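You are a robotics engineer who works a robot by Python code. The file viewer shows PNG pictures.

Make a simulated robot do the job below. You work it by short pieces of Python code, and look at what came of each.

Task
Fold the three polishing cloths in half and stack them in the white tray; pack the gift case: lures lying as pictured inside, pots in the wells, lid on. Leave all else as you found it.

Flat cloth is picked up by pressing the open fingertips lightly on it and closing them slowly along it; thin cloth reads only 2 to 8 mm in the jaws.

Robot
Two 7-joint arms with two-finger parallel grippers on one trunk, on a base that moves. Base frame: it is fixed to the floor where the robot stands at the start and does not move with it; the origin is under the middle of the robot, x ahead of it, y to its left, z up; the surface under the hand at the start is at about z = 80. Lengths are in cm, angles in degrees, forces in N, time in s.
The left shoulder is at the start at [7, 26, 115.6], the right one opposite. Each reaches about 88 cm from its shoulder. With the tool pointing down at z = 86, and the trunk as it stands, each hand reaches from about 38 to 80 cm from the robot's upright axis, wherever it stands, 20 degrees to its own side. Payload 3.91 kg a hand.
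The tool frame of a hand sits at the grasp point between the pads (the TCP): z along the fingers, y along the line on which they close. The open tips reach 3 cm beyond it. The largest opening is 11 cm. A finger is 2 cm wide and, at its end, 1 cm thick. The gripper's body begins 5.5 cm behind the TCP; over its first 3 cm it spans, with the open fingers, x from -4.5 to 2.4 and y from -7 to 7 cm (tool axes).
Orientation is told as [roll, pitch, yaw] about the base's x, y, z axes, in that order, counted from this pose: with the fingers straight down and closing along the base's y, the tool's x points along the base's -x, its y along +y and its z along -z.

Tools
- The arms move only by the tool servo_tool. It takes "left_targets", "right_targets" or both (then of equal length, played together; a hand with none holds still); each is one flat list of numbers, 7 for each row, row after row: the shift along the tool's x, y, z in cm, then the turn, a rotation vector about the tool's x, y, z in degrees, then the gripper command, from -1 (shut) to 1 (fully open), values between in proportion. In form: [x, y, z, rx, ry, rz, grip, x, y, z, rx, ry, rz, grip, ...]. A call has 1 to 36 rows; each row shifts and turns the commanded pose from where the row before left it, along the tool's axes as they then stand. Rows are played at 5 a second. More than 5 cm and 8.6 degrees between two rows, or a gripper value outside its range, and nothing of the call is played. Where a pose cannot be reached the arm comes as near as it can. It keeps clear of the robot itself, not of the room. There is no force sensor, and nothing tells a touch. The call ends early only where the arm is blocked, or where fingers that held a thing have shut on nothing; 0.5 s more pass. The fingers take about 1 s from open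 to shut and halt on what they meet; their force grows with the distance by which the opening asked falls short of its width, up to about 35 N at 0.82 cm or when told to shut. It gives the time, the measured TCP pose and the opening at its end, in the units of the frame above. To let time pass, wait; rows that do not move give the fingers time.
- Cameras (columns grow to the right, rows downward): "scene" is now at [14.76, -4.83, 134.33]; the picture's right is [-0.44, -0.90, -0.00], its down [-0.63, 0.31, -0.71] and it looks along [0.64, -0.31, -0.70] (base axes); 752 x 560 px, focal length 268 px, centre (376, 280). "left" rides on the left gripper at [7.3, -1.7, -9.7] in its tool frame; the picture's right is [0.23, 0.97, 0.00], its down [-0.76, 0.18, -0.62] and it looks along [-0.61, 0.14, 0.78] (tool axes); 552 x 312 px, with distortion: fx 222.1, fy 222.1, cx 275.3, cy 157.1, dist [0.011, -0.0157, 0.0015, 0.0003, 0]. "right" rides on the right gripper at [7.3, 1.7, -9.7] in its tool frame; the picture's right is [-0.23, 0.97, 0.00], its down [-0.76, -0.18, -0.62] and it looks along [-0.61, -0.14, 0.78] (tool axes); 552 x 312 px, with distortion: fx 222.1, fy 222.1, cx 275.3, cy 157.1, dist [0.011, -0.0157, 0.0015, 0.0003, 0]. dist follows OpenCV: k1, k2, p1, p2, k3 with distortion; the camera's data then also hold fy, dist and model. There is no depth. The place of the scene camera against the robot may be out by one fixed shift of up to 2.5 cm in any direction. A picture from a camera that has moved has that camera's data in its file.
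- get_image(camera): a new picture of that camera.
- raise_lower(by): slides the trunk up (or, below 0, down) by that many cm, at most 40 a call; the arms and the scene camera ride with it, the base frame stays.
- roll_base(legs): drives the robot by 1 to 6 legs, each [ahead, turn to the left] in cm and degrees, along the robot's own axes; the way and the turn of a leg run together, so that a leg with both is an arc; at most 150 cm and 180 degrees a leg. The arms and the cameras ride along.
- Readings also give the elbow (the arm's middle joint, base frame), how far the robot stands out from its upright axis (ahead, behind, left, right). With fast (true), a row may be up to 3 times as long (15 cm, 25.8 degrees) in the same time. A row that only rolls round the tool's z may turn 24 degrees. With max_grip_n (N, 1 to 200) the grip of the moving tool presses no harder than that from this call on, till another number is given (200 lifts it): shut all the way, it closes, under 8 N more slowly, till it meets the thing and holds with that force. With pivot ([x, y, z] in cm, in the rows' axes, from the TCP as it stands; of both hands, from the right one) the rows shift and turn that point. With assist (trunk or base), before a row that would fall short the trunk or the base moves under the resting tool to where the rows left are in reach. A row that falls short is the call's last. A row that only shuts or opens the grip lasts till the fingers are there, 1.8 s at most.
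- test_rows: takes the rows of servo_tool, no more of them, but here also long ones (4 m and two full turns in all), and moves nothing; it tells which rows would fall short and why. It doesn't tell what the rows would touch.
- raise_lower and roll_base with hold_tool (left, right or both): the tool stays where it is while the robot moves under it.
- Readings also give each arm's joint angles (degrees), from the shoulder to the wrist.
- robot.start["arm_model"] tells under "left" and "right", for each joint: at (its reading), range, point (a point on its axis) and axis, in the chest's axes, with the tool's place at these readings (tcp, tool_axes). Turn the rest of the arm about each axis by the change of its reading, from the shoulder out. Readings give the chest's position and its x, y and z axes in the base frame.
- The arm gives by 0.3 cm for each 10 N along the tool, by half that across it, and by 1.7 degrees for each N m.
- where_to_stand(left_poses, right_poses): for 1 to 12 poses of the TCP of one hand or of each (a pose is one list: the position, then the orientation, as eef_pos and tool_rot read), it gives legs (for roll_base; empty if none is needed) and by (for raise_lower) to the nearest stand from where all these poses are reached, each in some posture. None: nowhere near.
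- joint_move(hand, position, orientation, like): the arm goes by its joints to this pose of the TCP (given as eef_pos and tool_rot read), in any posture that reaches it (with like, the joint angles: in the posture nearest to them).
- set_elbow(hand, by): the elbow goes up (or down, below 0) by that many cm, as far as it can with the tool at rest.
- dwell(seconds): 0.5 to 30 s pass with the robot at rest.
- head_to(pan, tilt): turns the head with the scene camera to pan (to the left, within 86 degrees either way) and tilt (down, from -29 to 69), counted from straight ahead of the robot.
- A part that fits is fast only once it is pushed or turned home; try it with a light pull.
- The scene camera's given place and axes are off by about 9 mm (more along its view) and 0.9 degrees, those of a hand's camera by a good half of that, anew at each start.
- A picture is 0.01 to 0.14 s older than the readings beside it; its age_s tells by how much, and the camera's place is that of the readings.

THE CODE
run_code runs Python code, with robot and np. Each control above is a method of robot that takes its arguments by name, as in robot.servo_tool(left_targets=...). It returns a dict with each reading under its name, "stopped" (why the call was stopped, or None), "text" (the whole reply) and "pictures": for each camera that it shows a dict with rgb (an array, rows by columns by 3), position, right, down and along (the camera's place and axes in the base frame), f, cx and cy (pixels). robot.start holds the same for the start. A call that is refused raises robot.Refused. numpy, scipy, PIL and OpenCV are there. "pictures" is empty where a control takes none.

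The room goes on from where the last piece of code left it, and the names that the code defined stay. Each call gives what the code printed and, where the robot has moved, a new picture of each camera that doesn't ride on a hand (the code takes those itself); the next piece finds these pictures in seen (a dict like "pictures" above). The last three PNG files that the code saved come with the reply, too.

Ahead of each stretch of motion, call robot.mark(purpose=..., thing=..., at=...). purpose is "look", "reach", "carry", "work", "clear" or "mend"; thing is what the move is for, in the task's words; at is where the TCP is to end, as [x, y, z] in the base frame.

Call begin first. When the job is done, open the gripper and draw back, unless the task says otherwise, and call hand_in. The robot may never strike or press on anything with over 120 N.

Request:
begin()

```text
The code runs in /workdir/runs/start0.
t: 0.0
left_eef_pos: [31.64, -1.99, 104.12]
left_tool_rot: [0.0, -0.1, 0.1]
left_width: 11.0
left_joint angles: [124.5, -3.1, -91.2, 123.2, -67.0, 26.4, -138.5]
left_elbow: [38.0, 20.9, 136.8]
right_eef_pos: [34.24, -43.57, 102.45]
right_tool_rot: [0.0, 0.0, 0.0]
right_width: 11.0
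right_joint angles: [-11.3, 132.3, 6.0, 134.7, -53.5, 22.7, 149.0]
right_elbow: [15.1, -53.8, 140.2]
trunk travel left (down, up): [-66.6, 27.4]
robot x, y, heading: [0.01, -0.42, -0.0]
stands out: [46.0, 28.0, 32.0, 62.0]
chest position: [0.01, -0.03, 115.57]
chest axes: [[1.0, 0.0, -0.0001], [0.0, 1.0, 0.0002], [0.0001, -0.0002, 1.0]]
head pan, tilt: [-26.2, 44.5]
at 0 s; pictures: scene
```

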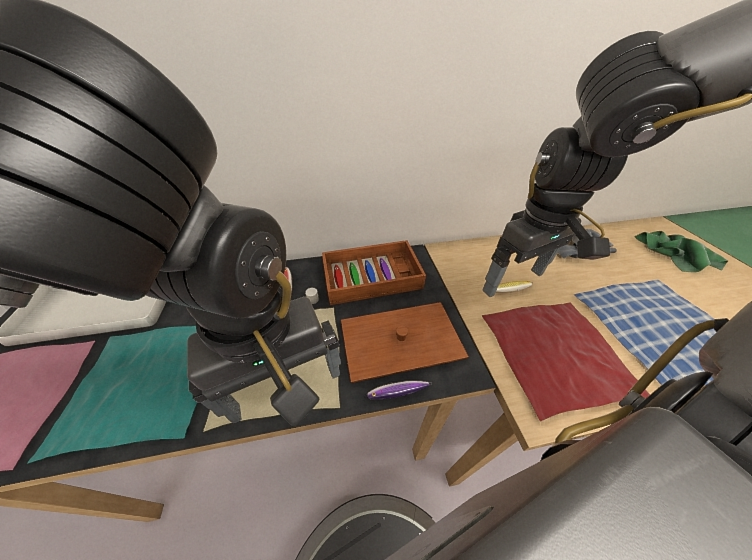

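```python
from PIL import Image
import json
print({k:(v if k not in('pictures',) else list(v.keys())) for k,v in robot.start.items()})
def save(p,name,scale=1):
    im=Image.fromarray(p['rgb'])
    if scale!=1: im=im.resize((int(im.width*scale),int(im.height*scale)),Image.LANCZOS)
    im.save(name)
pics={}
for c in ['scene','left','right']:
    r=robot.get_image(camera=c)
    p=r['pictures'][c]; pics[c]=p
    print(c,{k:v for k,v in p.items() if k!='rgb'})
    save(p,c+'.png',2)
```

```text
{'stopped': None, 'text': 't: 0.0\nleft_eef_pos: [31.64, -1.99, 104.12]\nleft_tool_rot: [0.0, -0.1, 0.1]\nleft_width: 11.0\nleft_joint angles: [124.5, -3.1, -91.2, 123.2, -67.0, 26.4, -138.5]\nleft_elbow: [38.0, 20.9, 136.8]\nright_eef_pos: [34.24, -43.57, 102.45]\nright_tool_rot: [0.0, 0.0, 0.0]\nright_width: 11.0\nright_joint angles: [-11.3, 132.3, 6.0, 134.7, -53.5, 22.7, 149.0]\nright_elbow: [15.1, -53.8, 140.2]\ntrunk travel left (down, up): [-66.6, 27.4]\nrobot x, y, heading: [0.01, -0.42, -0.0]\nstands out: [46.0, 28.0, 32.0, 62.0]\nchest position: [0.01, -0.03, 115.57]\nchest axes: [[1.0, 0.0, -0.0001], [0.0, 1.0, 0.0002], [0.0001, -0.0002, 1.0]]\nhead pan, tilt: [-26.2, 44.5]', 't': 0.0, 'left_eef_pos': [31.64, -1.99, 104.12], 'left_tool_rot': [0.0, -0.1, 0.1], 'left_width': 11.0, 'left_joint angles': [124.5, -3.1, -91.2, 123.2, -67.0, 26.4, -138.5], 'left_elbow': [38.0, 20.9, 136.8], 'right_eef_pos': [34.24, -43.57, 102.45], 'right_tool_rot': [0.0, 0.0, 0.0], 'right_width': 11.0, 'right_joint angles': [-11.3, 132.3, 6.0, 134.7, -53.5, 22.7, 149.0], 'right_elbow': [15.1, -53.8, 140.2], 'trunk travel left (down, up)': [-66.6, 27.4], 'robot x, y, heading': [0.01, -0.42, -0.0], 'stands out': [46.0, 28.0, 32.0, 62.0], 'chest position': [0.01, -0.03, 115.57], 'chest axes': [[1.0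, 0.0, -0.0001], [0.0, 1.0, 0.0002], [0.0001, -0.0002, 1.0]], 'head pan, tilt': [-26.2, 44.5], 'pictures': ['scene', 'right', 'left'], 'arm_model': {'left': {'at': [124.47, -3.12, -91.21, 123.25, -66.97, 26.42, -138.45], 'range': [[-66.0, 170.0], [-23.0, 147.0], [-147.0, 147.0], [2.0, 144.0], [-84.0, 84.0], [-115.0, 115.0], [-172.0, 172.0]], 'point': [[6.99, 18.8, 0.0], [6.99, 26.04, 0.0], [16.33, 25.42, 6.42], [38.03, 20.89, 21.24], [29.0, 0.37, 14.5], [31.59, -1.93, 7.56], [31.6, -1.93, 2.06]], 'axis': [[0.0, -1.0, 0.0002], [-0.566, 0.0002, 0.8244], [-0.8232, 0.0543, -0.5652], [0.5668, 0.0209, -0.8236], [-0.6704, 0.5928, -0.4464], [0.6624, 0.7491, 0.0], [-0.0012, 0.0011, 1.0]], 'slides': [False, False, False, False, False, False, False], 'tcp': [31.61, -1.95, -11.44], 'tool_axes': [[-1.0, -0.0011, -0.0012], [-0.0011, 1.0, -0.0011], [0.0012, -0.0011, -1.0]]}, 'right': {'at': [-11.3, 132.26, 6.04, 134.75, -53.53, 22.68, 148.97], 'range': [[-66.0, 170.0], [-23.0, 147.0], [-147.0, 147.0], [2.0, 144.0], [-84.0, 84.0], [-115.0, 115.0], [-172.0, 172.0]], 'point': [[6.99, -18.75, 0.01], [6.99, -25.99, 0.01], [8.48, -34.39, 7.5], [15.04, -53.77, 24.61], [31.67, -41.99, 13.07], [34.23, -43.53, 5.92], [34.22, -43.53, 0.42]], 'axis': [[0.0, -1.0, 0.0002], [-0.9806, 0.0, 0.1959], [0.1317, -0.7399, 0.6596], [0.041, 0.6689, 0.7422], [0.7908, -0.4758, 0.3851], [0.5155, 0.8569, 0.0], [-0.0005, 0.0003, -1.0]], 'slides': [False, False, False, False, False, False, False], 'tcp': [34.22, -43.53, -13.08], 'tool_axes': [[-1.0, 0.0, 0.0005], [0.0, 1.0, 0.0003], [-0.0005, 0.0003, -1.0]]}}}
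scene {'position': array([ 14.76,  -4.83, 134.33]), 'right': array([-4.419e-01, -8.971e-01, -1.000e-04]), 'down': array([-0.6291,  0.31  , -0.7129]), 'along': array([ 0.6396, -0.3149, -0.7013]), 'f': 268.0, 'cx': 376.0, 'cy': 280.0, 'age_s': 0.123}
left {'position': array([ 24.36,  -3.64, 113.8 ]), 'right': array([-0.2286,  0.9735, -0.001 ]), 'down': array([0.7606, 0.1791, 0.624 ]), 'along': array([ 0.6077,  0.1419, -0.7814]), 'f': 222.1, 'cx': 275.3, 'cy': 157.1, 'fy': 222.1, 'dist': array([ 0.011 , -0.0157,  0.0015,  0.0003,  0.    ]), 'model': 'radial', 'age_s': 0.096}
right {'position': array([ 26.99, -41.87, 112.22]), 'right': array([2.267e-01, 9.740e-01, 8.000e-04]), 'down': array([ 0.7619, -0.1778,  0.6228]), 'along': array([ 0.6067, -0.1406, -0.7824]), 'f': 222.1, 'cx': 275.3, 'cy': 157.1, 'fy': 222.1, 'dist': array([ 0.011 , -0.0157,  0.0015,  0.0003,  0.    ]), 'model': 'radial', 'age_s': 0.11}
at 0 s; pictures: scene.png, left.png, right.png
```

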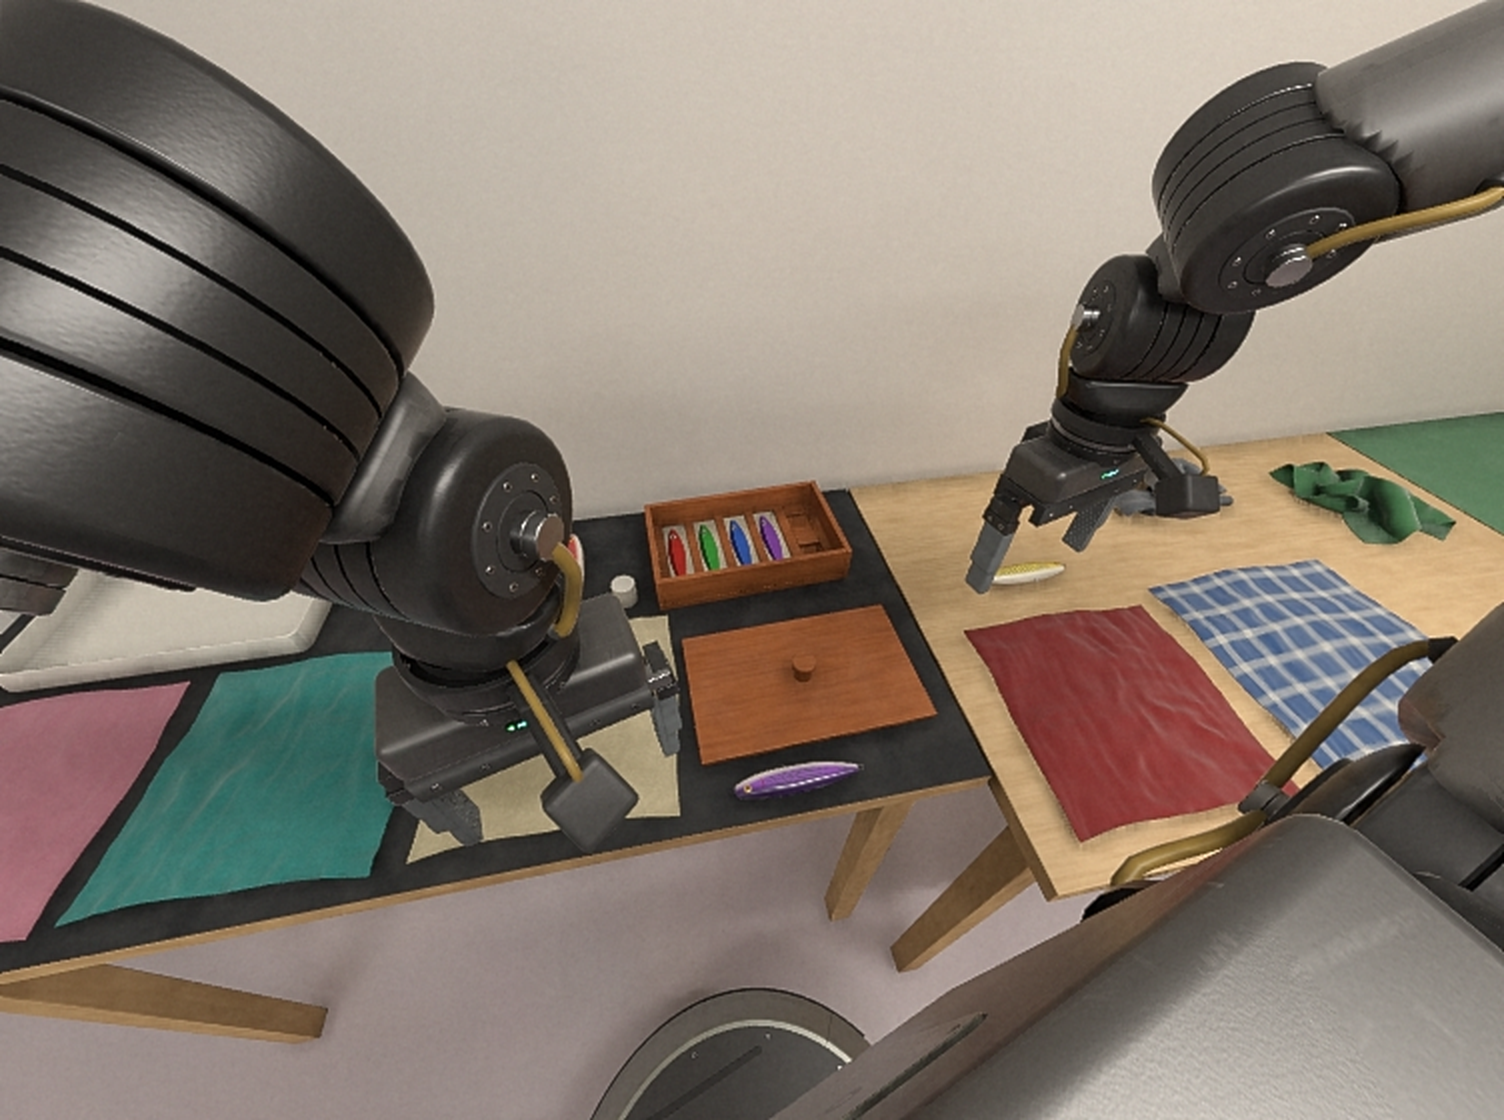

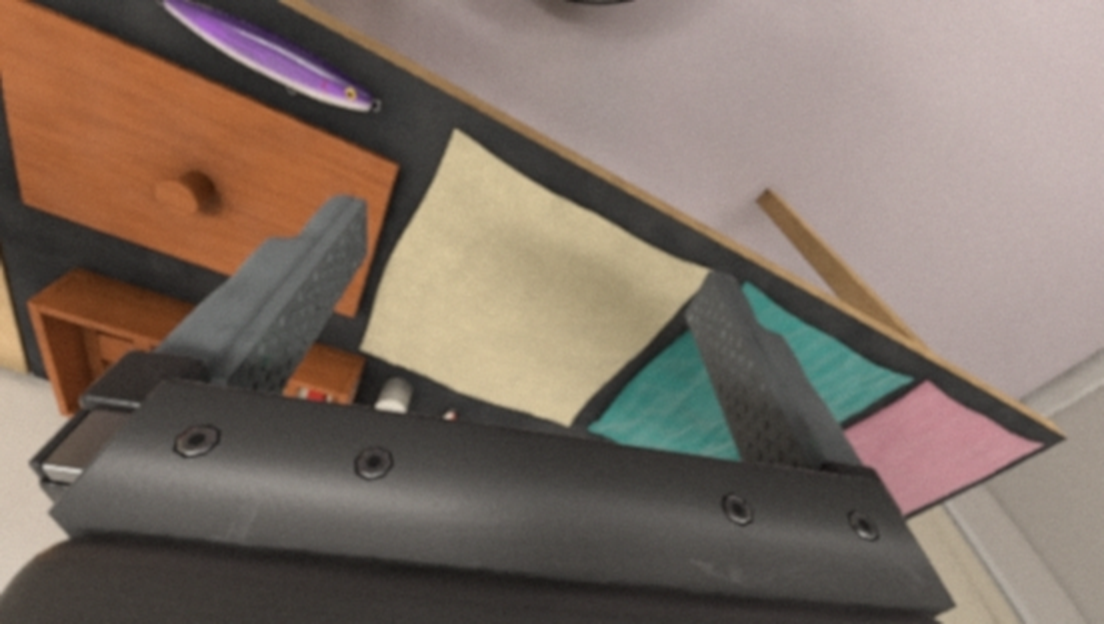

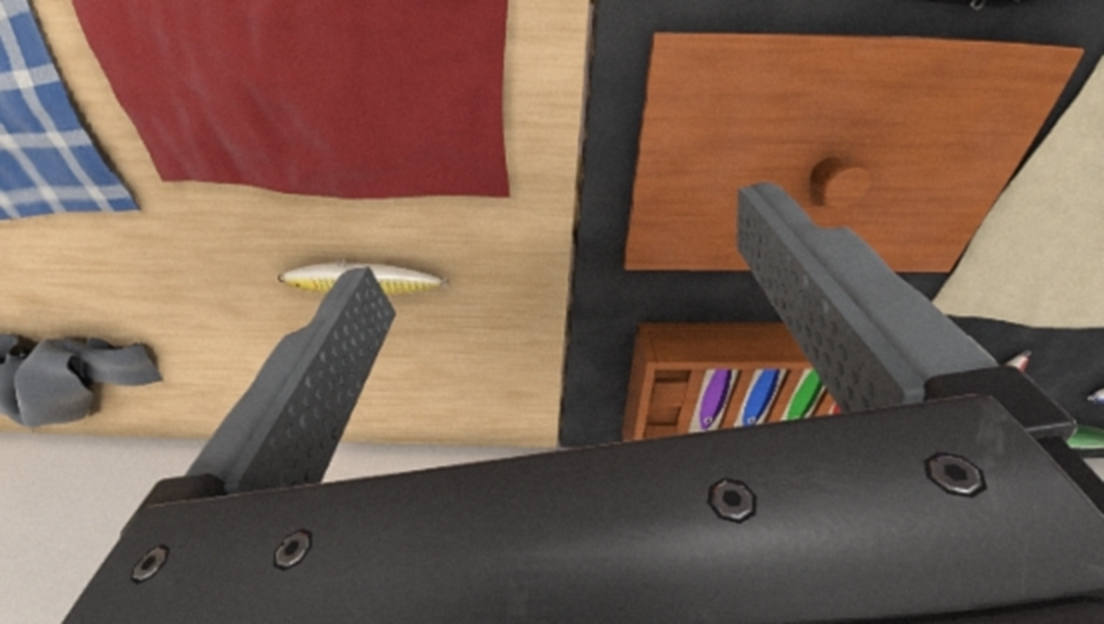

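```python
import cv2
from scipy.spatial.transform import Rotation as Rot
def proj(p,P):
    P=np.asarray(P,float); d=P-p['position']
    x=d@p['right']; y=d@p['down']; z=d@p['along']
    z=np.where(z<1e-3,np.nan,z)
    x=x/z;y=y/z
    if 'dist' in p:
        k1,k2,p1,p2,k3=p['dist']; r2=x*x+y*y
        r2=np.where(r2>3.2,np.nan,r2)
        f=1+k1*r2+k2*r2**2+k3*r2**3
        x,y=x*f+2*p1*x*y+p2*(r2+2*x*x), y*f+p1*(r2+2*y*y)+2*p2*x*y
    return np.stack([p['cx']+p['f']*x,p['cy']+p.get('fy',p['f'])*y],-1)
def ray(p,u,v):
    if 'dist' in p:
        K=np.array([[p['f'],0,p['cx']],[0,p['fy'],p['cy']],[0,0,1]])
        x,y=cv2.undistortPoints(np.array([[[u,v]]],float),K,np.array(p['dist'],float))[0,0]
    else: x,y=(u-p['cx'])/p['f'],(v-p['cy'])/p['f']
    d=x*p['right']+y*p['down']+p['along']
    return d/np.linalg.norm(d)
def bp(p,u,v,z):
    d=ray(p,u,v); return p['position']+d*(z-p['position'][2])/d[2]
def tri(obs):
    A=np.zeros((3,3));b=np.zeros(3)
    for p,u,v in obs:
        d=ray(p,u,v);M=np.eye(3)-np.outer(d,d);A+=M;b+=M@p['position']
    X=np.linalg.solve(A,b)
    return X,[np.round(proj(p,X)-[u,v],1) for p,u,v in obs]
def top(p,x0,x1,y0,y1,z,s=8,name=None,grid=10):
    # x up, y left
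    H=int((x1-x0)*s);W=int((y1-y0)*s)
    xs=x1-(np.arange(H)+.5)/s; ys=y1-(np.arange(W)+.5)/s
    X,Y=np.meshgrid(xs,ys,indexing='ij')
    uv=proj(p,np.stack([X,Y,np.full_like(X,z)],-1)); uv=np.nan_to_num(uv,nan=-100).astype(np.float32)
    im=cv2.remap(p['rgb'],uv[...,0],uv[...,1],cv2.INTER_CUBIC)
    if grid:
        ov=im.copy()
        for x in np.arange(np.ceil(x0/grid)*grid,x1,grid):
            r=int((x1-x)*s); cv2.line(ov,(0,r),(W,r),(0,255,255),1)
        for y in np.arange(np.ceil(y0/grid)*grid,y1,grid):
            c=int((y1-y)*s); cv2.line(ov,(c,0),(c,H),(0,255,255),1)
        im=cv2.addWeighted(ov,.35,im,.65,0)
        for x in np.arange(np.ceil(x0/grid)*grid,x1,grid):
            cv2.putText(im,'%g'%x,(2,int((x1-x)*s)-2),0,.45,(255,255,0),1)
        for y in np.arange(np.ceil(y0/grid)*grid,y1,grid):
            cv2.putText(im,'%g'%y,(int((y1-y)*s)+2,12),0,.45,(255,255,0),1)
    if name: Image.fromarray(im).save(name)
    return im
def crop(p,u0,v0,u1,v1,s,name):
    im=Image.fromarray(p['rgb'][v0:v1,u0:u1]).resize(((u1-u0)*s,(v1-v0)*s),Image.LANCZOS); im.save(name)
S,L,R=pics['scene'],pics['left'],pics['right']
print(tri([(S,401,331),(L,88,98),(R,424,92)]))  # knob top
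print(tri([(S,350.5,382),(L,199,82),(R,541,24)])) # lid corner
print(tri([(S,340,408),(L,228,64)]))
print(tri([(S,441,302.5),(L,11,101),(R,313,134.5)]))
print(tri([(S,482,315.5),(R,254.5,98)]))
top(S,-10,110,-110,90,80,7,'t1.png')
crop(S,270,220,450,340,7,'c1.png')
```

```text
(array([ 42.70918724, -25.49988744,  84.66303045]), [array([3. , 0.7]), array([4.3, 0.8]), array([1.8, 2.8])])
(array([ 37.99064932, -11.27475227,  82.21505311]), [array([3., 1.]), array([3. , 0.5]), array([1.1, 3.6])])
(array([32.34110944, -6.93693531, 88.72130225]), [array([ 0.1, -1. ]), array([ 0.9, -1. ])])
(array([ 47.65510657, -40.1927811 ,  81.79403286]), [array([1.8, 0. ]), array([2.8, 0.3]), array([1. , 1.1])])
(array([ 40.71294883, -48.26033745,  79.27384642]), [array([1. , 1.3]), array([0.9, 2.5])])
at 0 s; pictures: t1.png, c1.png
```

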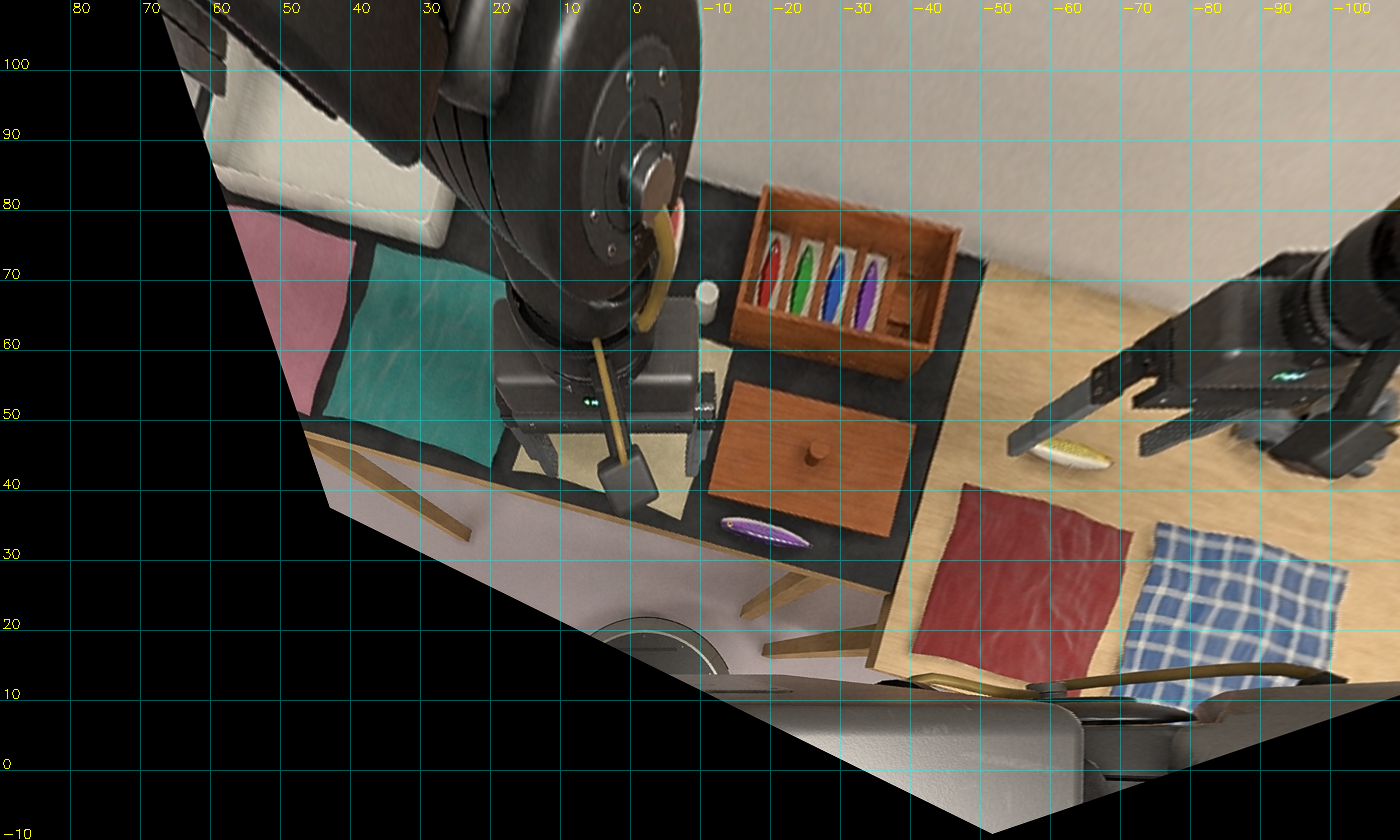

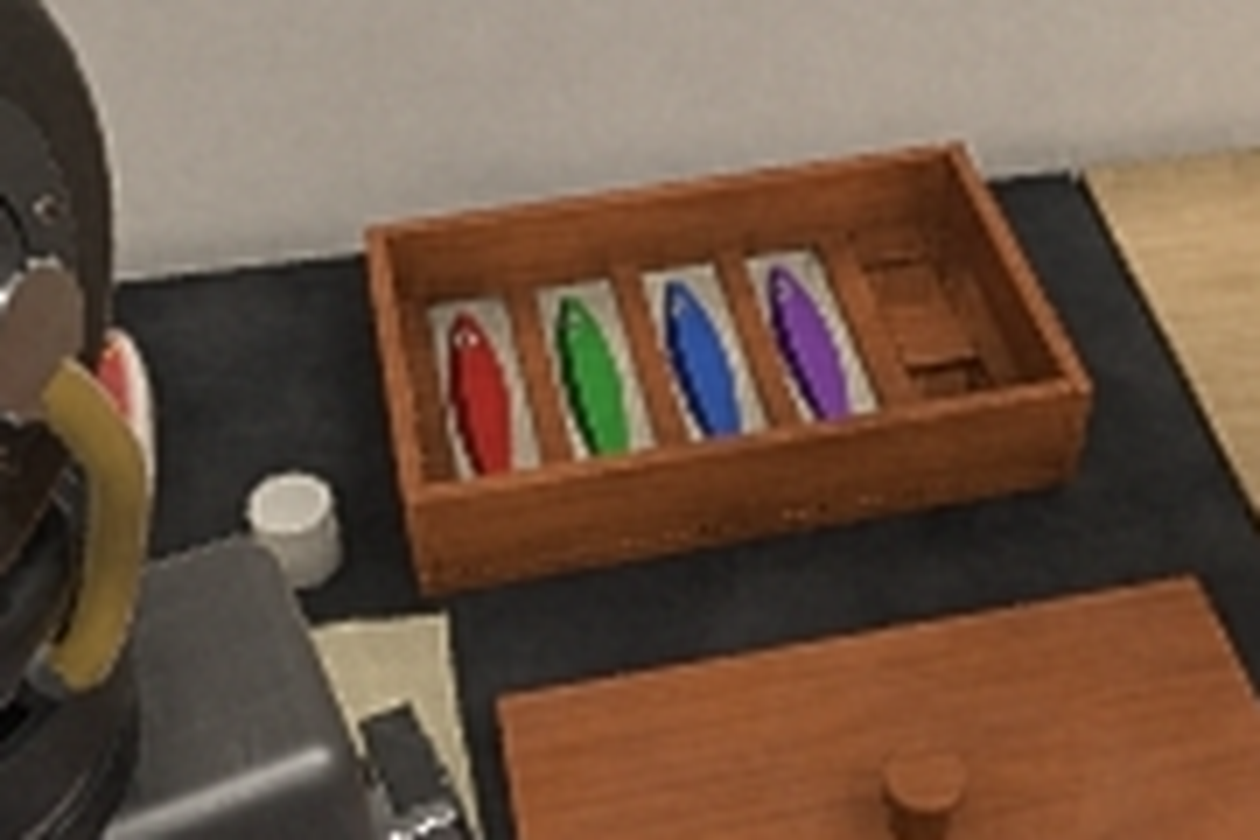

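```python
robot.mark(purpose="look",thing="polishing cloths and white tray",at=[31.6,-2,104.1])
r=robot.head_to(pan=20,tilt=48)
print(r['text'])
S2=robot.get_image(camera='scene')['pictures']['scene']
save(S2,'scene.png',2)
top(S2,10,120,-60,120,80,7,'t1.png')
```

```text
t: 1.5
left_eef_pos: [31.64, -1.99, 104.12]
left_tool_rot: [0.0, -0.1, 0.1]
left_width: 11.0
left_joint angles: [124.5, -3.1, -91.2, 123.2, -67.0, 26.4, -138.5]
left_elbow: [38.0, 20.9, 136.8]
right_eef_pos: [34.24, -43.57, 102.45]
right_tool_rot: [0.0, 0.0, 0.0]
right_width: 11.0
right_joint angles: [-11.3, 132.3, 6.0, 134.7, -53.5, 22.7, 149.0]
right_elbow: [15.1, -53.8, 140.2]
trunk travel left (down, up): [-66.6, 27.4]
robot x, y, heading: [0.01, -0.42, -0.0]
stands out: [46.0, 28.0, 32.0, 62.0]
chest position: [0.01, -0.02, 115.57]
chest axes: [[1.0, 0.0, -0.0001], [0.0, 1.0, 0.0002], [0.0001, -0.0002, 1.0]]
head pan, tilt: [20.0, 48.0]
at 2 s; pictures: scene, scene.png, t1.png
```

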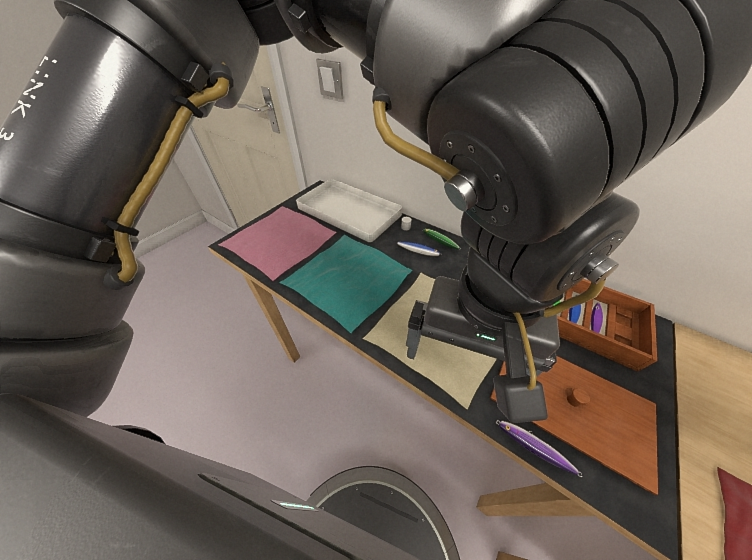

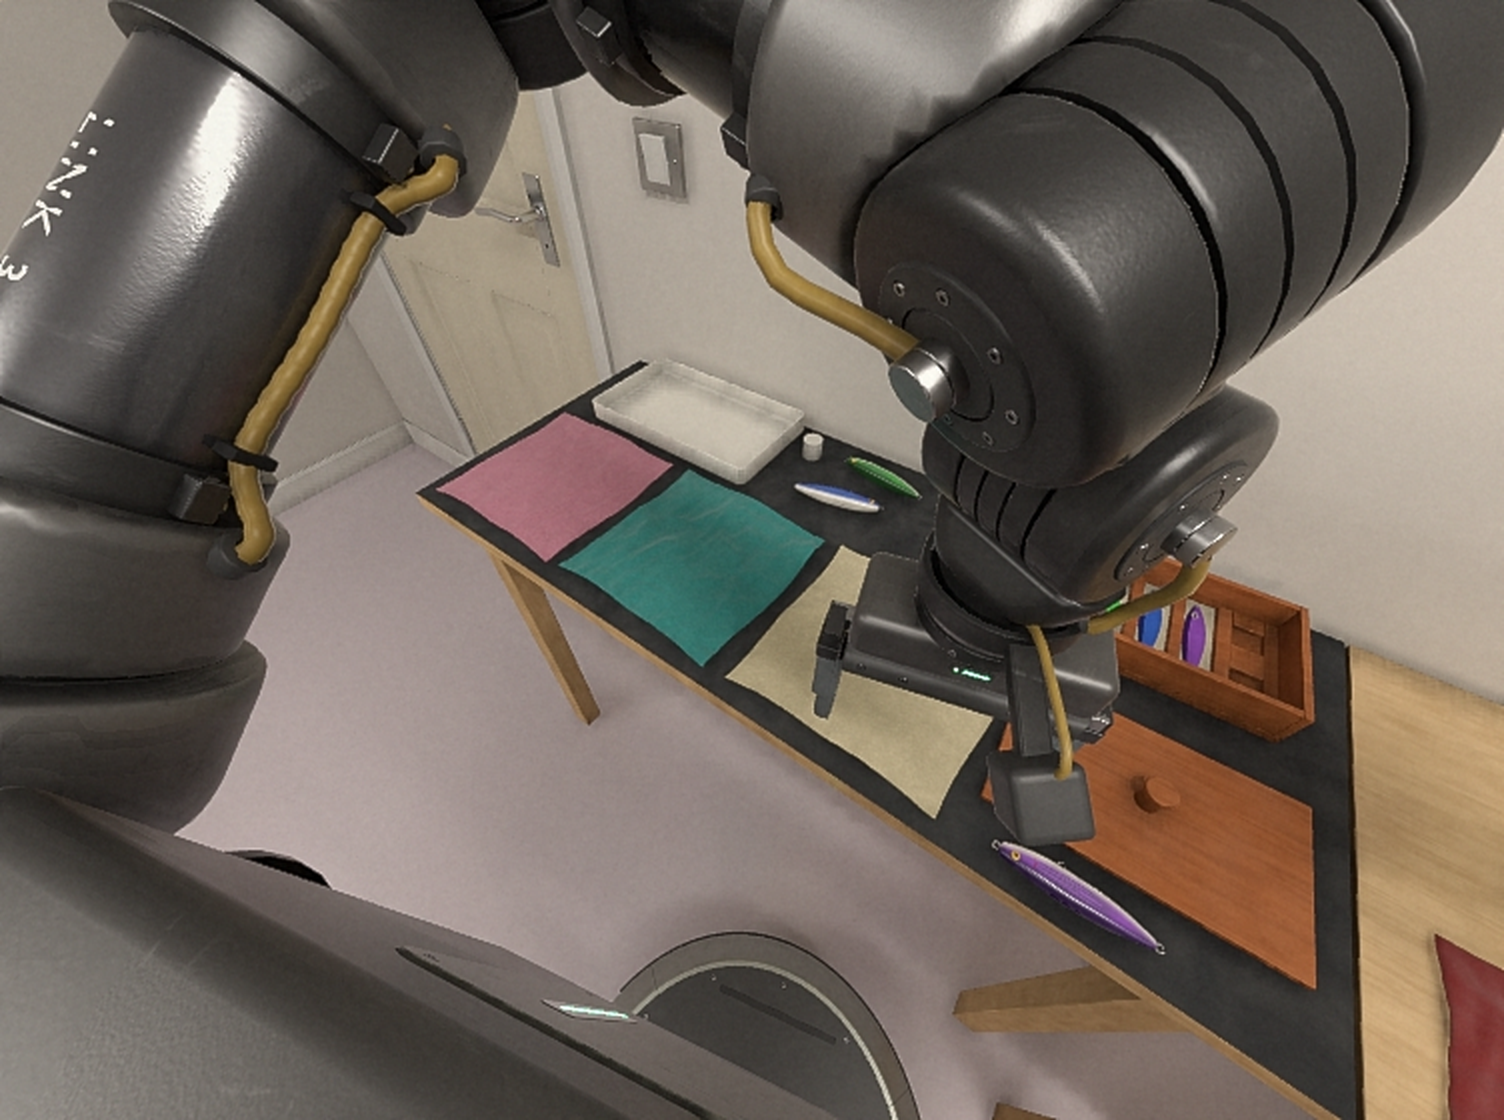

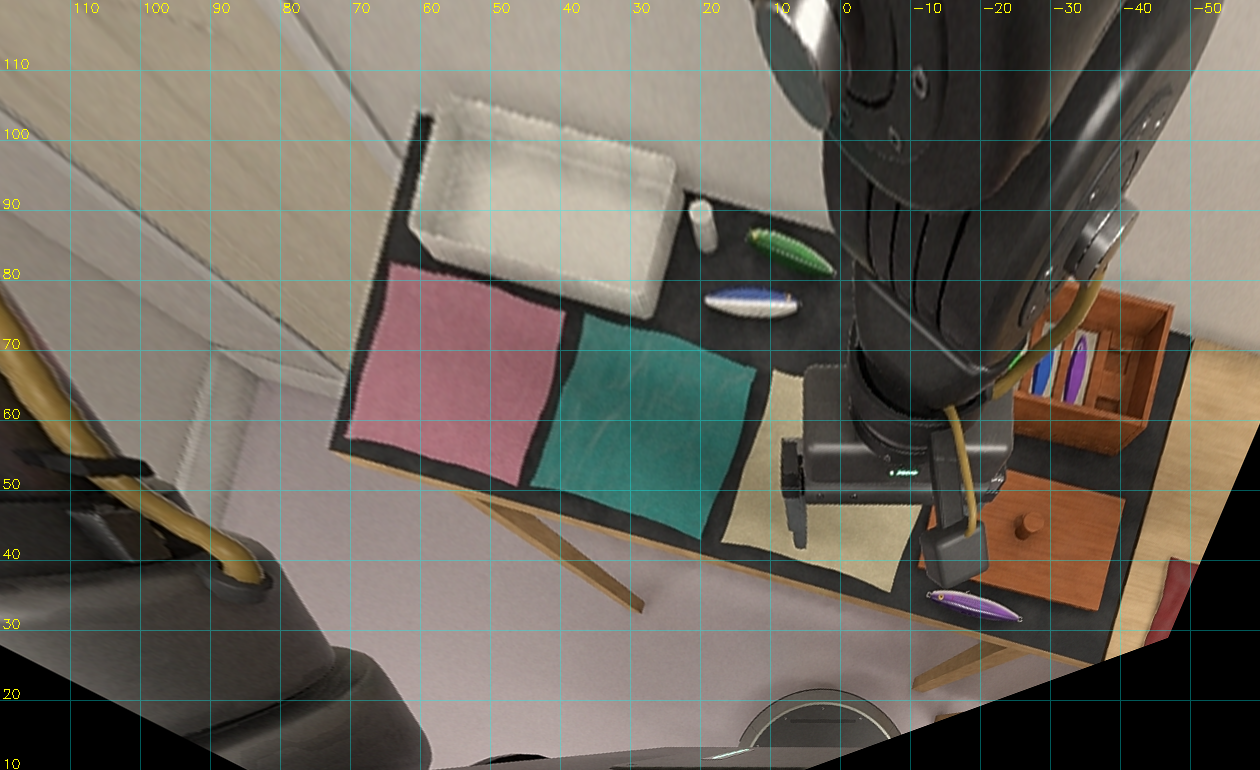

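```python
th=np.radians(-15.0)
EU=np.array([np.cos(th),np.sin(th),0]);EV=np.array([-np.sin(th),np.cos(th),0]);EZ=np.array([0,0,1.])
def W(u,v,z): return u*EU+v*EV+z*EZ
def T(P): P=np.asarray(P,float); return np.array([P@EU,P@EV,P[2]])
for n,uv,z in [('tableNL',(208.5,246),80),('tableFL',(322,181),80),('tableFR',(675,322),80),('legfoot',(297,361),0),('legfoot2',(480,508),0),
  ('pinkNL',(218,244),80),('pinkFL',(284,206),80),('pinkFR',(337,232),80),('pinkNR',(273.5,280),80),
  ('tealNL',(279,283),80),('tealFL',(345,235),80),('tealFR',(412,270),80),('tealNR',(352,333),80),('creamNL',(363,339),80),('creamFL',(421,273.5),80),('creamNR',(467.5,408),80),
  ('trayNRbot',(372,241),80),('trayNLbot',(299,209),80)]:
    print(n,np.round(T(bp(S2,*uv,z)),1))
crop(S2,280,165,480,275,7,'c1.png')
crop(S,540,200,752,300,6,'c2.png')
R0=np.diag([-1.,1,-1])
def Rm(rpy): return Rot.from_euler('xyz',rpy,degrees=True).as_matrix()@R0
def rpy(Rmat): return Rot.from_matrix(Rmat@R0.T).as_euler('xyz',degrees=True)
AM=robot.start['arm_model']
def fk(side,q):
    m=AM[side]; Rr=np.eye(3); t=np.zeros(3); pts=[];axs=[]
    for i in range(7):
        a=np.array(m['axis'][i]);a=a/np.linalg.norm(a);p=np.array(m['point'][i])
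        pts.append(Rr@p+t);axs.append(Rr@a)
        Ri=Rot.from_rotvec(a*np.radians(q[i]-m['at'][i])).as_matrix()
        t=Rr@(p-Ri@p)+t; Rr=Rr@Ri
    return Rr@np.array(m['tcp'])+t, Rr@np.array(m['tool_axes']).T, np.array(pts),np.array(axs)
for s in ['left','right']:
    print(np.round(fk(s,np.zeros(7))[2],1), np.round(fk(s,np.zeros(7))[3],2), np.round(fk(s,np.zeros(7))[0],1),np.round(fk(s,np.zeros(7))[1],1))
```

```text
tableNL [35.2 84.7 80. ]
tableFL [84.6 83.6 80. ]
tableFR [ 82.5 -30.6  80. ]
legfoot [41.  77.4  0. ]
legfoot2 [ 39.1 -23.    0. ]
pinkNL [37.4 83.2 80. ]
pinkFL [63.3 82.4 80. ]
pinkFR [62.8 57.1 80. ]
pinkNR [37.1 57.6 80. ]
tealNL [37.3 55.5 80. ]
tealFL [63.1 54.  80. ]
tealFR [61.8 28.9 80. ]
tealNR [36.4 30.1 80. ]
creamNL [36.7 27.1 80. ]
creamFL [62.  26.2 80. ]
creamNR [36.2  2.2 80. ]
trayNRbot [65.6 45.3 80. ]
trayNLbot [65.1 76.6 80. ]
[[  7.   18.8   0. ]
 [  7.   26.   -0. ]
 [  7.   26.  -11.4]
 [ 10.1  26.  -37.8]
 [  7.   26.  -61. ]
 [  7.   26.  -68.8]
 [  7.   26.  -74.3]] [[ 0. -1.  0.]
 [ 1.  0.  0.]
 [-0.  0.  1.]
 [ 0. -1.  0.]
 [ 1. -0.  0.]
 [-0. -1.  0.]
 [ 0.  0.  1.]] [  7.   26.  -87.8] [[-1.  0. -0.]
 [ 0.  1. -0.]
 [ 0. -0. -1.]]
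[[  7.  -18.8   0. ]
 [  7.  -26.    0. ]
 [  7.  -26.  -11.3]
 [ 10.1 -26.  -37.8]
 [  7.  -26.  -61. ]
 [  7.  -26.  -68.8]
 [  7.  -26.  -74.3]] [[ 0. -1.  0.]
 [-1. -0. -0.]
 [-0. -0. -1.]
 [ 0. -1.  0.]
 [-1. -0.  0.]
 [ 0. -1.  0.]
 [-0. -0. -1.]] [  7.  -26.  -87.8] [[-1. -0. -0.]
 [-0.  1. -0.]
 [ 0. -0. -1.]]
at 2 s; pictures: c1.png, c2.png
```

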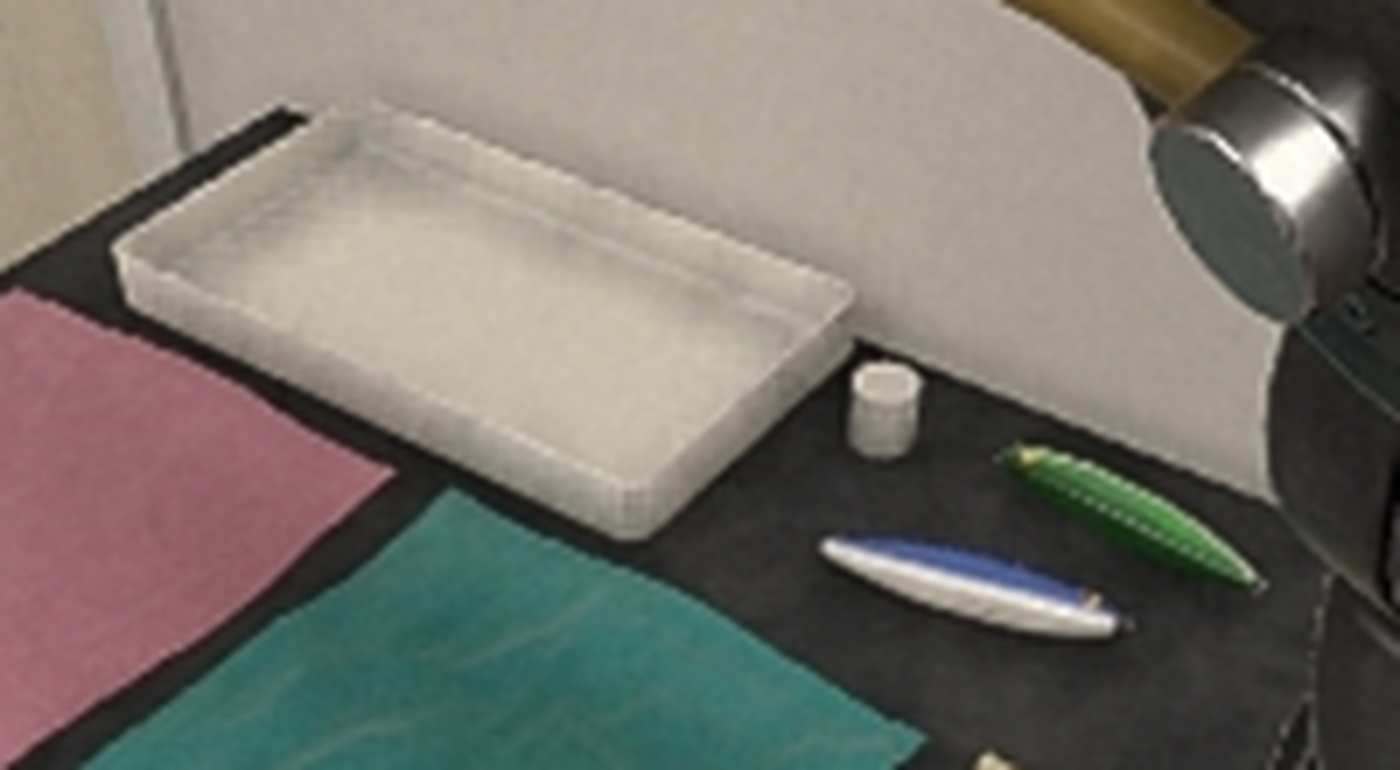

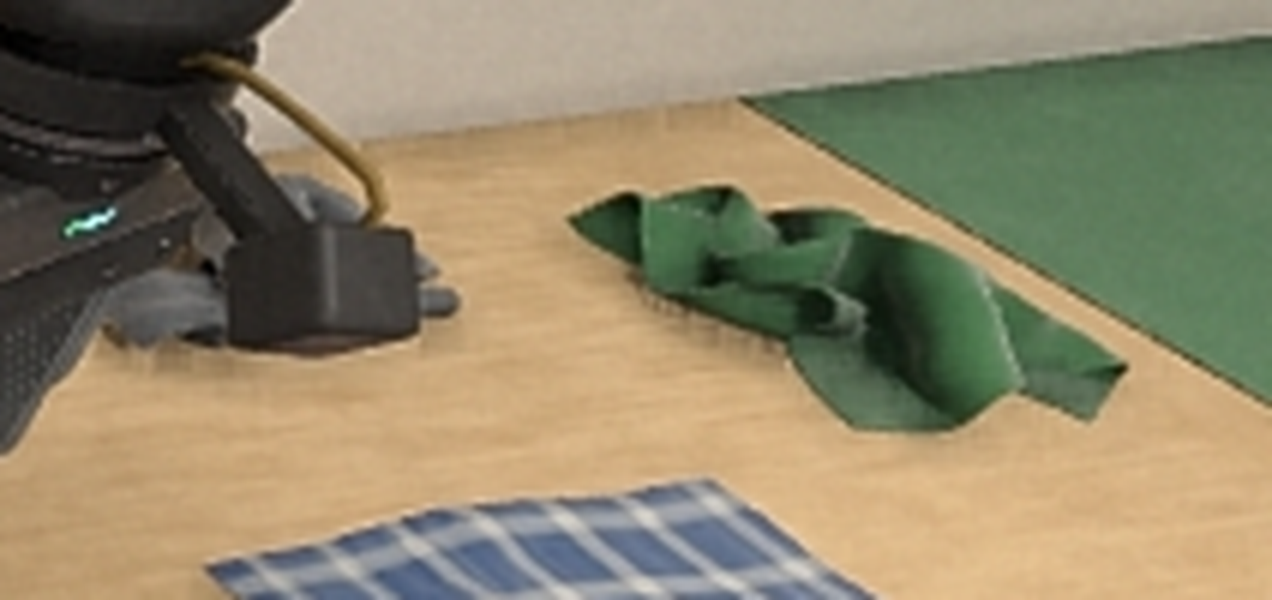

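```python
from scipy.optimize import least_squares
def ik(side,P,Rt,q0,wq=0.002,elb=None):
    rng=np.array(AM[side]['range'],float)
    def f(q):
        p,Rr,pts,_=fk(side,q)
        e=[p-P,Rot.from_matrix(Rr@Rt.T).as_rotvec()*30,wq*(q-q0)]
        if elb is not None: e.append(0.02*(pts[3]-elb))
        return np.concatenate(e)
    s=least_squares(f,np.clip(q0,rng[:,0]+.5,rng[:,1]-.5),bounds=(rng[:,0],rng[:,1]))
    p,Rr,pts,_=fk(side,s.x)
    return s.x,np.linalg.norm(s.fun[:6]),pts
def Rz(a): return Rot.from_euler('z',a,degrees=True).as_matrix()
def Ry(a): return Rot.from_euler('y',a,degrees=True).as_matrix()
def Rx(a): return Rot.from_euler('x',a,degrees=True).as_matrix()
ur,vr=8,42
q={'left':np.array(AM['left']['at']),'right':np.array(AM['right']['at'])}
seqs=[('pink',50,70,83,0),('lift',55,68,100,10),('tray0',79,61,97,30),('tray1',68,61,85,35),('teal',50,42,83,0),('tray0',79,61,97,30),('cream',49.5,14,83,0)]
for side,sg in [('left',1),('right',-1)]:
  for yaw in (-90,90):
    print(side,yaw)
    qq=np.array([10,90,0,110,-40,20,0.]) 
    for n,u,v,z,tl in seqs:
        P=np.array([u-ur,v+sg*10-vr,z-115.57]);Rt=Ry(-tl)@Rz(yaw)@R0
        best=None
        for j7 in (-120,0,120):
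            q0=qq.copy();q0[6]=j7 if n=='pink' else qq[6]
            a=ik(side,P,Rt,q0,elb=np.array([20,sg*60,10]))
            if best is None or a[1]<best[1]-1e-3: best=a
        qq=best[0]
        print('  ',n,np.round(qq),round(best[1],2),np.round(best[2][3]))
```

```text
left -90
   pink [  93.   58. -109.  119.  -75.   -6.   60.] 0.01 [29. 57.  0.]
   lift [ 119.   55. -108.  122.  -83.    8.   66.] 0.01 [29. 55. 11.]
   tray0 [ 105.   32. -109.   80.  -61.   -8.   47.] 0.01 [40. 44.  7.]
   tray1 [  95.   42. -116.  108.  -50.  -34.   58.] 0.01 [37. 49.  1.]
   teal [  93.   14. -108.  116.  -73.   -5.  101.] 0.02 [44. 32.  1.]
   tray0 [ 105.   32. -109.   80.  -61.   -8.   48.] 0.01 [40. 44.  8.]
   cream [ 83. -23. -94.  70. -84.  -6.  92.] 2.36 [40.  8. -4.]
left 90
   pink [ -66.  131.   37.  121.  -53.   -3. -117.] 0.01 [32. 54.  8.]
   lift [ -57.  126.   66.  122.  -78.    9. -113.] 0.01 [28. 55. 12.]
   tray0 [ -66.  147.   54.   87.  -48.   -3. -125.] 2.23 [38. 45. 12.]
   tray1 [ -66.  147.   31.  112.  -27.  -28. -114.] 2.02 [38. 45. 11.]
   teal [-66. 147.  51. 131. -45.  -2. -90.] 12.68 [38. 45. 12.]
   tray0 [ -66.  147.   54.   87.  -48.   -3. -125.] 2.23 [38. 45. 12.]
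   cream [-66. 147.  62. 133. -36.   1. -82.] 34.04 [38. 44. 12.]
right -90
   pink [ 83. -23. -93.  69. -84.  -6. -89.] 2.34 [40. -8. -4.]
   lift [110. -23. -95.  71. -84.  12. -86.] 0.72 [39. -8. 12.]
   tray0 [  85.  -22.  -44.   23.  -64.  -62. -166.] 0.02 [ 41. -10.  -1.]
   tray1 [  83.  -13.  -95.   67.  -77.  -40. -103.] 0.02 [ 43. -14.  -5.]
   teal [  92.   14. -107.  116.  -74.   -5.  -79.] 0.02 [ 44. -32.   1.]
   tray0 [  84.  -21.  -43.   24.  -64.  -64. -167.] 0.02 [ 42. -10.  -1.]
   cream [ 101.   57. -120.  121.  -69.   -5. -119.] 0.01 [ 30. -56.   3.]
right 90
   pink [ 83. -23. -93.  69. -84.  -6.  91.] 2.33 [40. -8. -4.]
   lift [110. -23. -95.  71. -84.  12.  94.] 0.71 [39. -8. 12.]
   tray0 [ 85. -22. -44.  23. -64. -62.  14.] 0.02 [ 41. -10.  -1.]
   tray1 [ 83. -13. -95.  67. -77. -40.  77.] 0.02 [ 43. -14.  -5.]
   teal [  92.   14. -107.  116.  -74.   -5.  101.] 0.02 [ 44. -32.   1.]
   tray0 [ 84. -21. -43.  24. -64. -64.  13.] 0.02 [ 42. -10.  -1.]
   cream [  67.   25.   19.    2.  -84. -102.  -32.] 19.93 [ 39. -43. -11.]
at 2 s; pictures: none, as the robot has not moved
```

```python
chest=np.array([0.01,-0.02,115.57])
like={}
for side,v,yaw,q0 in [('left',24.3,-105,[100,10,-105,100,-70,0,110]),('right',4.6,75,[100,10,-105,100,-70,0,90])]:
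    sg=1 if side=='left' else -1
    for z in (96,83):
        P=W(49.3,v,z)-chest;Rt=Rz(yaw)@R0
        for elb in ([25,sg*55,5],[35,sg*45,15]):
            a=ik(side,P,Rt,np.array(q0,float),elb=np.array(elb,float))
            print(side,z,np.round(W(49.3,v,z),1),np.round(a[0]),round(a[1],2),np.round(a[2][3]))
            if z==96 and side not in like: like[side]=a[0]
    qa=np.array(AM[side]['at'])
    for s in np.linspace(0,1,9):
        p,Rr,pts,_=fk(side,qa+(like[side]-qa)*s)
        print('   ',np.round(p+chest),np.round(Rr[:,2],2),np.round(pts[3]+chest))
```

```text
left 96 [53.9 10.7 96. ] [104.  14. -99.  91. -84.  13.  62.] 0.01 [43. 32.  9.]
left 96 [53.9 10.7 96. ] [ 111.   12. -112.   94.  -72.   20.   66.] 0.01 [42. 31. 13.]
left 83 [53.9 10.7 83. ] [  91.   13. -105.   87.  -75.    2.   60.] 0.01 [45. 31. -0.]
left 83 [53.9 10.7 83. ] [ 101.    9. -124.   91.  -57.   11.   67.] 0.01 [44. 29.  6.]
    [ 32.  -2. 104.] [ 0. -0. -1.] [ 38.  21. 137.]
    [ 35.  -2. 104.] [ 0.   -0.04 -1.  ] [ 39.  22. 135.]
    [ 38.  -2. 104.] [ 0.01 -0.06 -1.  ] [ 40.  24. 134.]
    [ 41.  -1. 103.] [ 0.02 -0.07 -1.  ] [ 41.  25. 132.]
    [ 44.   0. 102.] [ 0.02 -0.08 -1.  ] [ 42.  26. 131.]
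    [ 47.   2. 101.] [ 0.02 -0.07 -1.  ] [ 42.  28. 129.]
    [ 50.   5. 100.] [ 0.02 -0.06 -1.  ] [ 43.  29. 128.]
    [52.  8. 98.] [ 0.01 -0.03 -1.  ] [ 43.  31. 126.]
    [54. 11. 96.] [ 0. -0. -1.] [ 43.  32. 124.]
right 96 [48.8 -8.3 96. ] [104.  13. -96. 103. -84.  12. 105.] 0.01 [ 44. -31.   9.]
right 96 [48.8 -8.3 96. ] [ 111.   12. -108.  105.  -72.   17.  107.] 0.01 [ 42. -31.  13.]
right 83 [48.8 -8.3 83. ] [  90.   12. -103.   98.  -77.   -2.  101.] 0.01 [ 45. -31.  -1.]
right 83 [48.8 -8.3 83. ] [ 101.    8. -121.  101.  -59.    5.  107.] 0.01 [ 44. -28.   6.]
    [ 34. -44. 102.] [-0.  0. -1.] [ 15. -54. 140.]
    [ 34. -47. 100.] [ 0.1   0.17 -0.98] [  9. -60. 133.]
    [ 35. -46.  96.] [ 0.16  0.36 -0.92] [  8. -63. 123.]
    [ 37. -41.  91.] [ 0.14  0.52 -0.84] [ 11. -64. 114.]
    [ 41. -33.  89.] [ 0.06  0.63 -0.77] [ 18. -61. 108.]
    [ 44. -24.  89.] [-0.07  0.64 -0.76] [ 27. -57. 106.]
    [ 46. -17.  91.] [-0.17  0.53 -0.83] [ 36. -50. 109.]
    [ 47. -11.  93.] [-0.16  0.3  -0.94] [ 42. -41. 116.]
    [49. -8. 96.] [ 0.  0. -1.] [ 44. -31. 124.]
at 2 s; pictures: none, as the robot has not moved
```

```python
def show(r):
    t=r['text'].split('\n')
    print(' | '.join(x for x in t if not x.startswith(('chest axes','stands','trunk travel'))), '| stopped:',r['stopped'])
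ST={}
def upd(r):
    ST.update({k:v for k,v in r.items() if k not in('pictures','text')}); return r
def snap(cams=('scene','left','right'),scale=2,sv=True):
    o={}
    for c in cams:
        r=robot.get_image(camera=c); upd(r); p=r['pictures'][c]; p['cam']=c; o[c]=p
        if c!='scene':
            if c+'_eef_pos' in ST: p['tcp']=np.array(ST[c+'_eef_pos']);p['R']=Rm(ST[c+'_tool_rot']);p['w']=ST[c+'_width']
        if sv: save(p,c+'.png',scale)
    return o
for p,c in((S,'scene'),(S2,'scene'),(L,'left'),(R,'right')): p['cam']=c
PL=W(49.3,24.3,100);PR=W(49.3,4.6,101)
robot.mark(purpose="reach",thing="cream polishing cloth",at=[float(x) for x in np.round(PL,1)])
r=upd(robot.joint_move(hand='left',position=list(map(float,PL)),orientation=[0,0,-105],like=[112,13,-108,92,-76,20,65]));show(r)
robot.mark(purpose="reach",thing="cream polishing cloth",at=[float(x) for x in np.round(PR,1)])
r=upd(robot.joint_move(hand='right',position=list(map(float,PR)),orientation=[0,0,75],like=[113,12,-104,104,-76,19,107]));show(r)
A=snap()
```

```text
t: 5.8 | left_eef_pos: [53.89, 10.74, 99.97] | left_tool_rot: [0.2, -0.1, -105.0] | left_width: 11.0 | left_joint angles: [117.0, 11.8, -113.2, 93.8, -70.8, 25.1, 65.8] | left_elbow: [41.1, 31.0, 131.5] | right_eef_pos: [34.27, -43.58, 102.45] | right_tool_rot: [0.0, 0.0, 0.0] | right_width: 11.0 | right_joint angles: [-11.2, 132.3, 6.0, 134.7, -53.6, 22.8, 148.9] | right_elbow: [15.0, -53.8, 140.1] | robot x, y, heading: [0.01, -0.42, -0.0] | chest position: [0.03, -0.0, 115.5] | head pan, tilt: [20.0, 48.0] | stopped: None
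Traceback (most recent call last):
  File "code7", line 21, in <module>
    r=upd(robot.joint_move(hand='right',position=list(map(float,PR)),orientation=[0,0,75],like=[113,12,-104,104,-76,19,107]));show(r)
          ~~~~~~~~~~~~~~~~^^^^^^^^^^^^^^^^^^^^^^^^^^^^^^^^^^^^^^^^^^^^^^^^^^^^^^^^^^^^^^^^^^^^^^^^^^^^^^^^^^^^^^^^^^^^^^^^^^
Refused: it found no way there; nothing moved
at 6 s; pictures: scene
```

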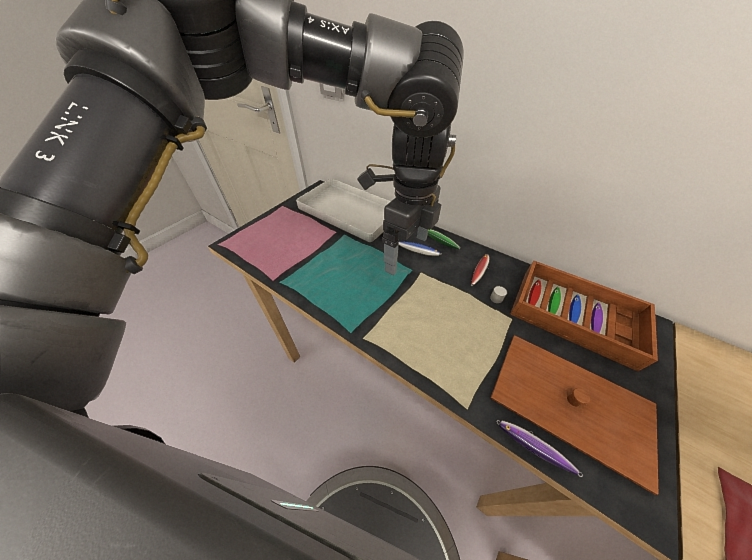

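```python
from scipy.spatial.transform import Slerp
def cur(side): return np.array(ST[side+'_eef_pos'],float),Rm(ST[side+'_tool_rot'])
def g_of(w): return float(np.clip(w/11*2-1,-1,1))
def rows_from(P0,R0_,poses):
    out=[];P,Rr=P0,R0_
    for Pn,Rn,g in poses:
        d=Rr.T@(Pn-P); rv=Rot.from_matrix(Rr.T@Rn).as_rotvec(degrees=True)
        out+= [float(x) for x in d]+[float(x) for x in rv]+[float(g)]
        P,Rr=Pn,Rn
    return out
def seg(P0,Ra,P1,Rb,n,g0,g1=None,ease=False):
    g1=g0 if g1 is None else g1
    sl=Slerp([0,1],Rot.from_matrix([Ra,Rb]));o=[]
    for i in range(1,n+1):
        s=i/n
        if ease: s=s*s*(3-2*s)
        o.append((P0+(P1-P0)*s,sl(s).as_matrix(),g0+(g1-g0)*s))
    return o
A=snap(sv=False)
P,Rr=cur('right')
for tgt in (W(49.3,4.6,96),W(49.3,4.6,83.5)):
    r=robot.test_rows(right_targets=rows_from(P,Rr,seg(P,Rr,tgt,Rz(75)@R0,12,1)));print(r['text'])
save(A['left'],'left.png',2)
crop(A['scene'],380,220,680,420,5,'c1.png')
```

```text
right hand would fall short: row 8, 9, 10, 11, 12 (row 8: joint 1, 2 at its end (1 is at the shoulder); short by 1.2 cm and 2.0 degrees; another posture of the arm reaches the last pose; with assist the robot looks for a place from which the rows are in reach)
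right hand would fall short: row 8, 9, 10, 11, 12 (row 8: joint 1, 2 at its end (1 is at the shoulder); short by 3.8 cm and 6.0 degrees; another posture of the arm reaches the last pose; with assist the robot looks for a place from which the rows are in reach)
at 6 s; pictures: scene, left.png, c1.png
```

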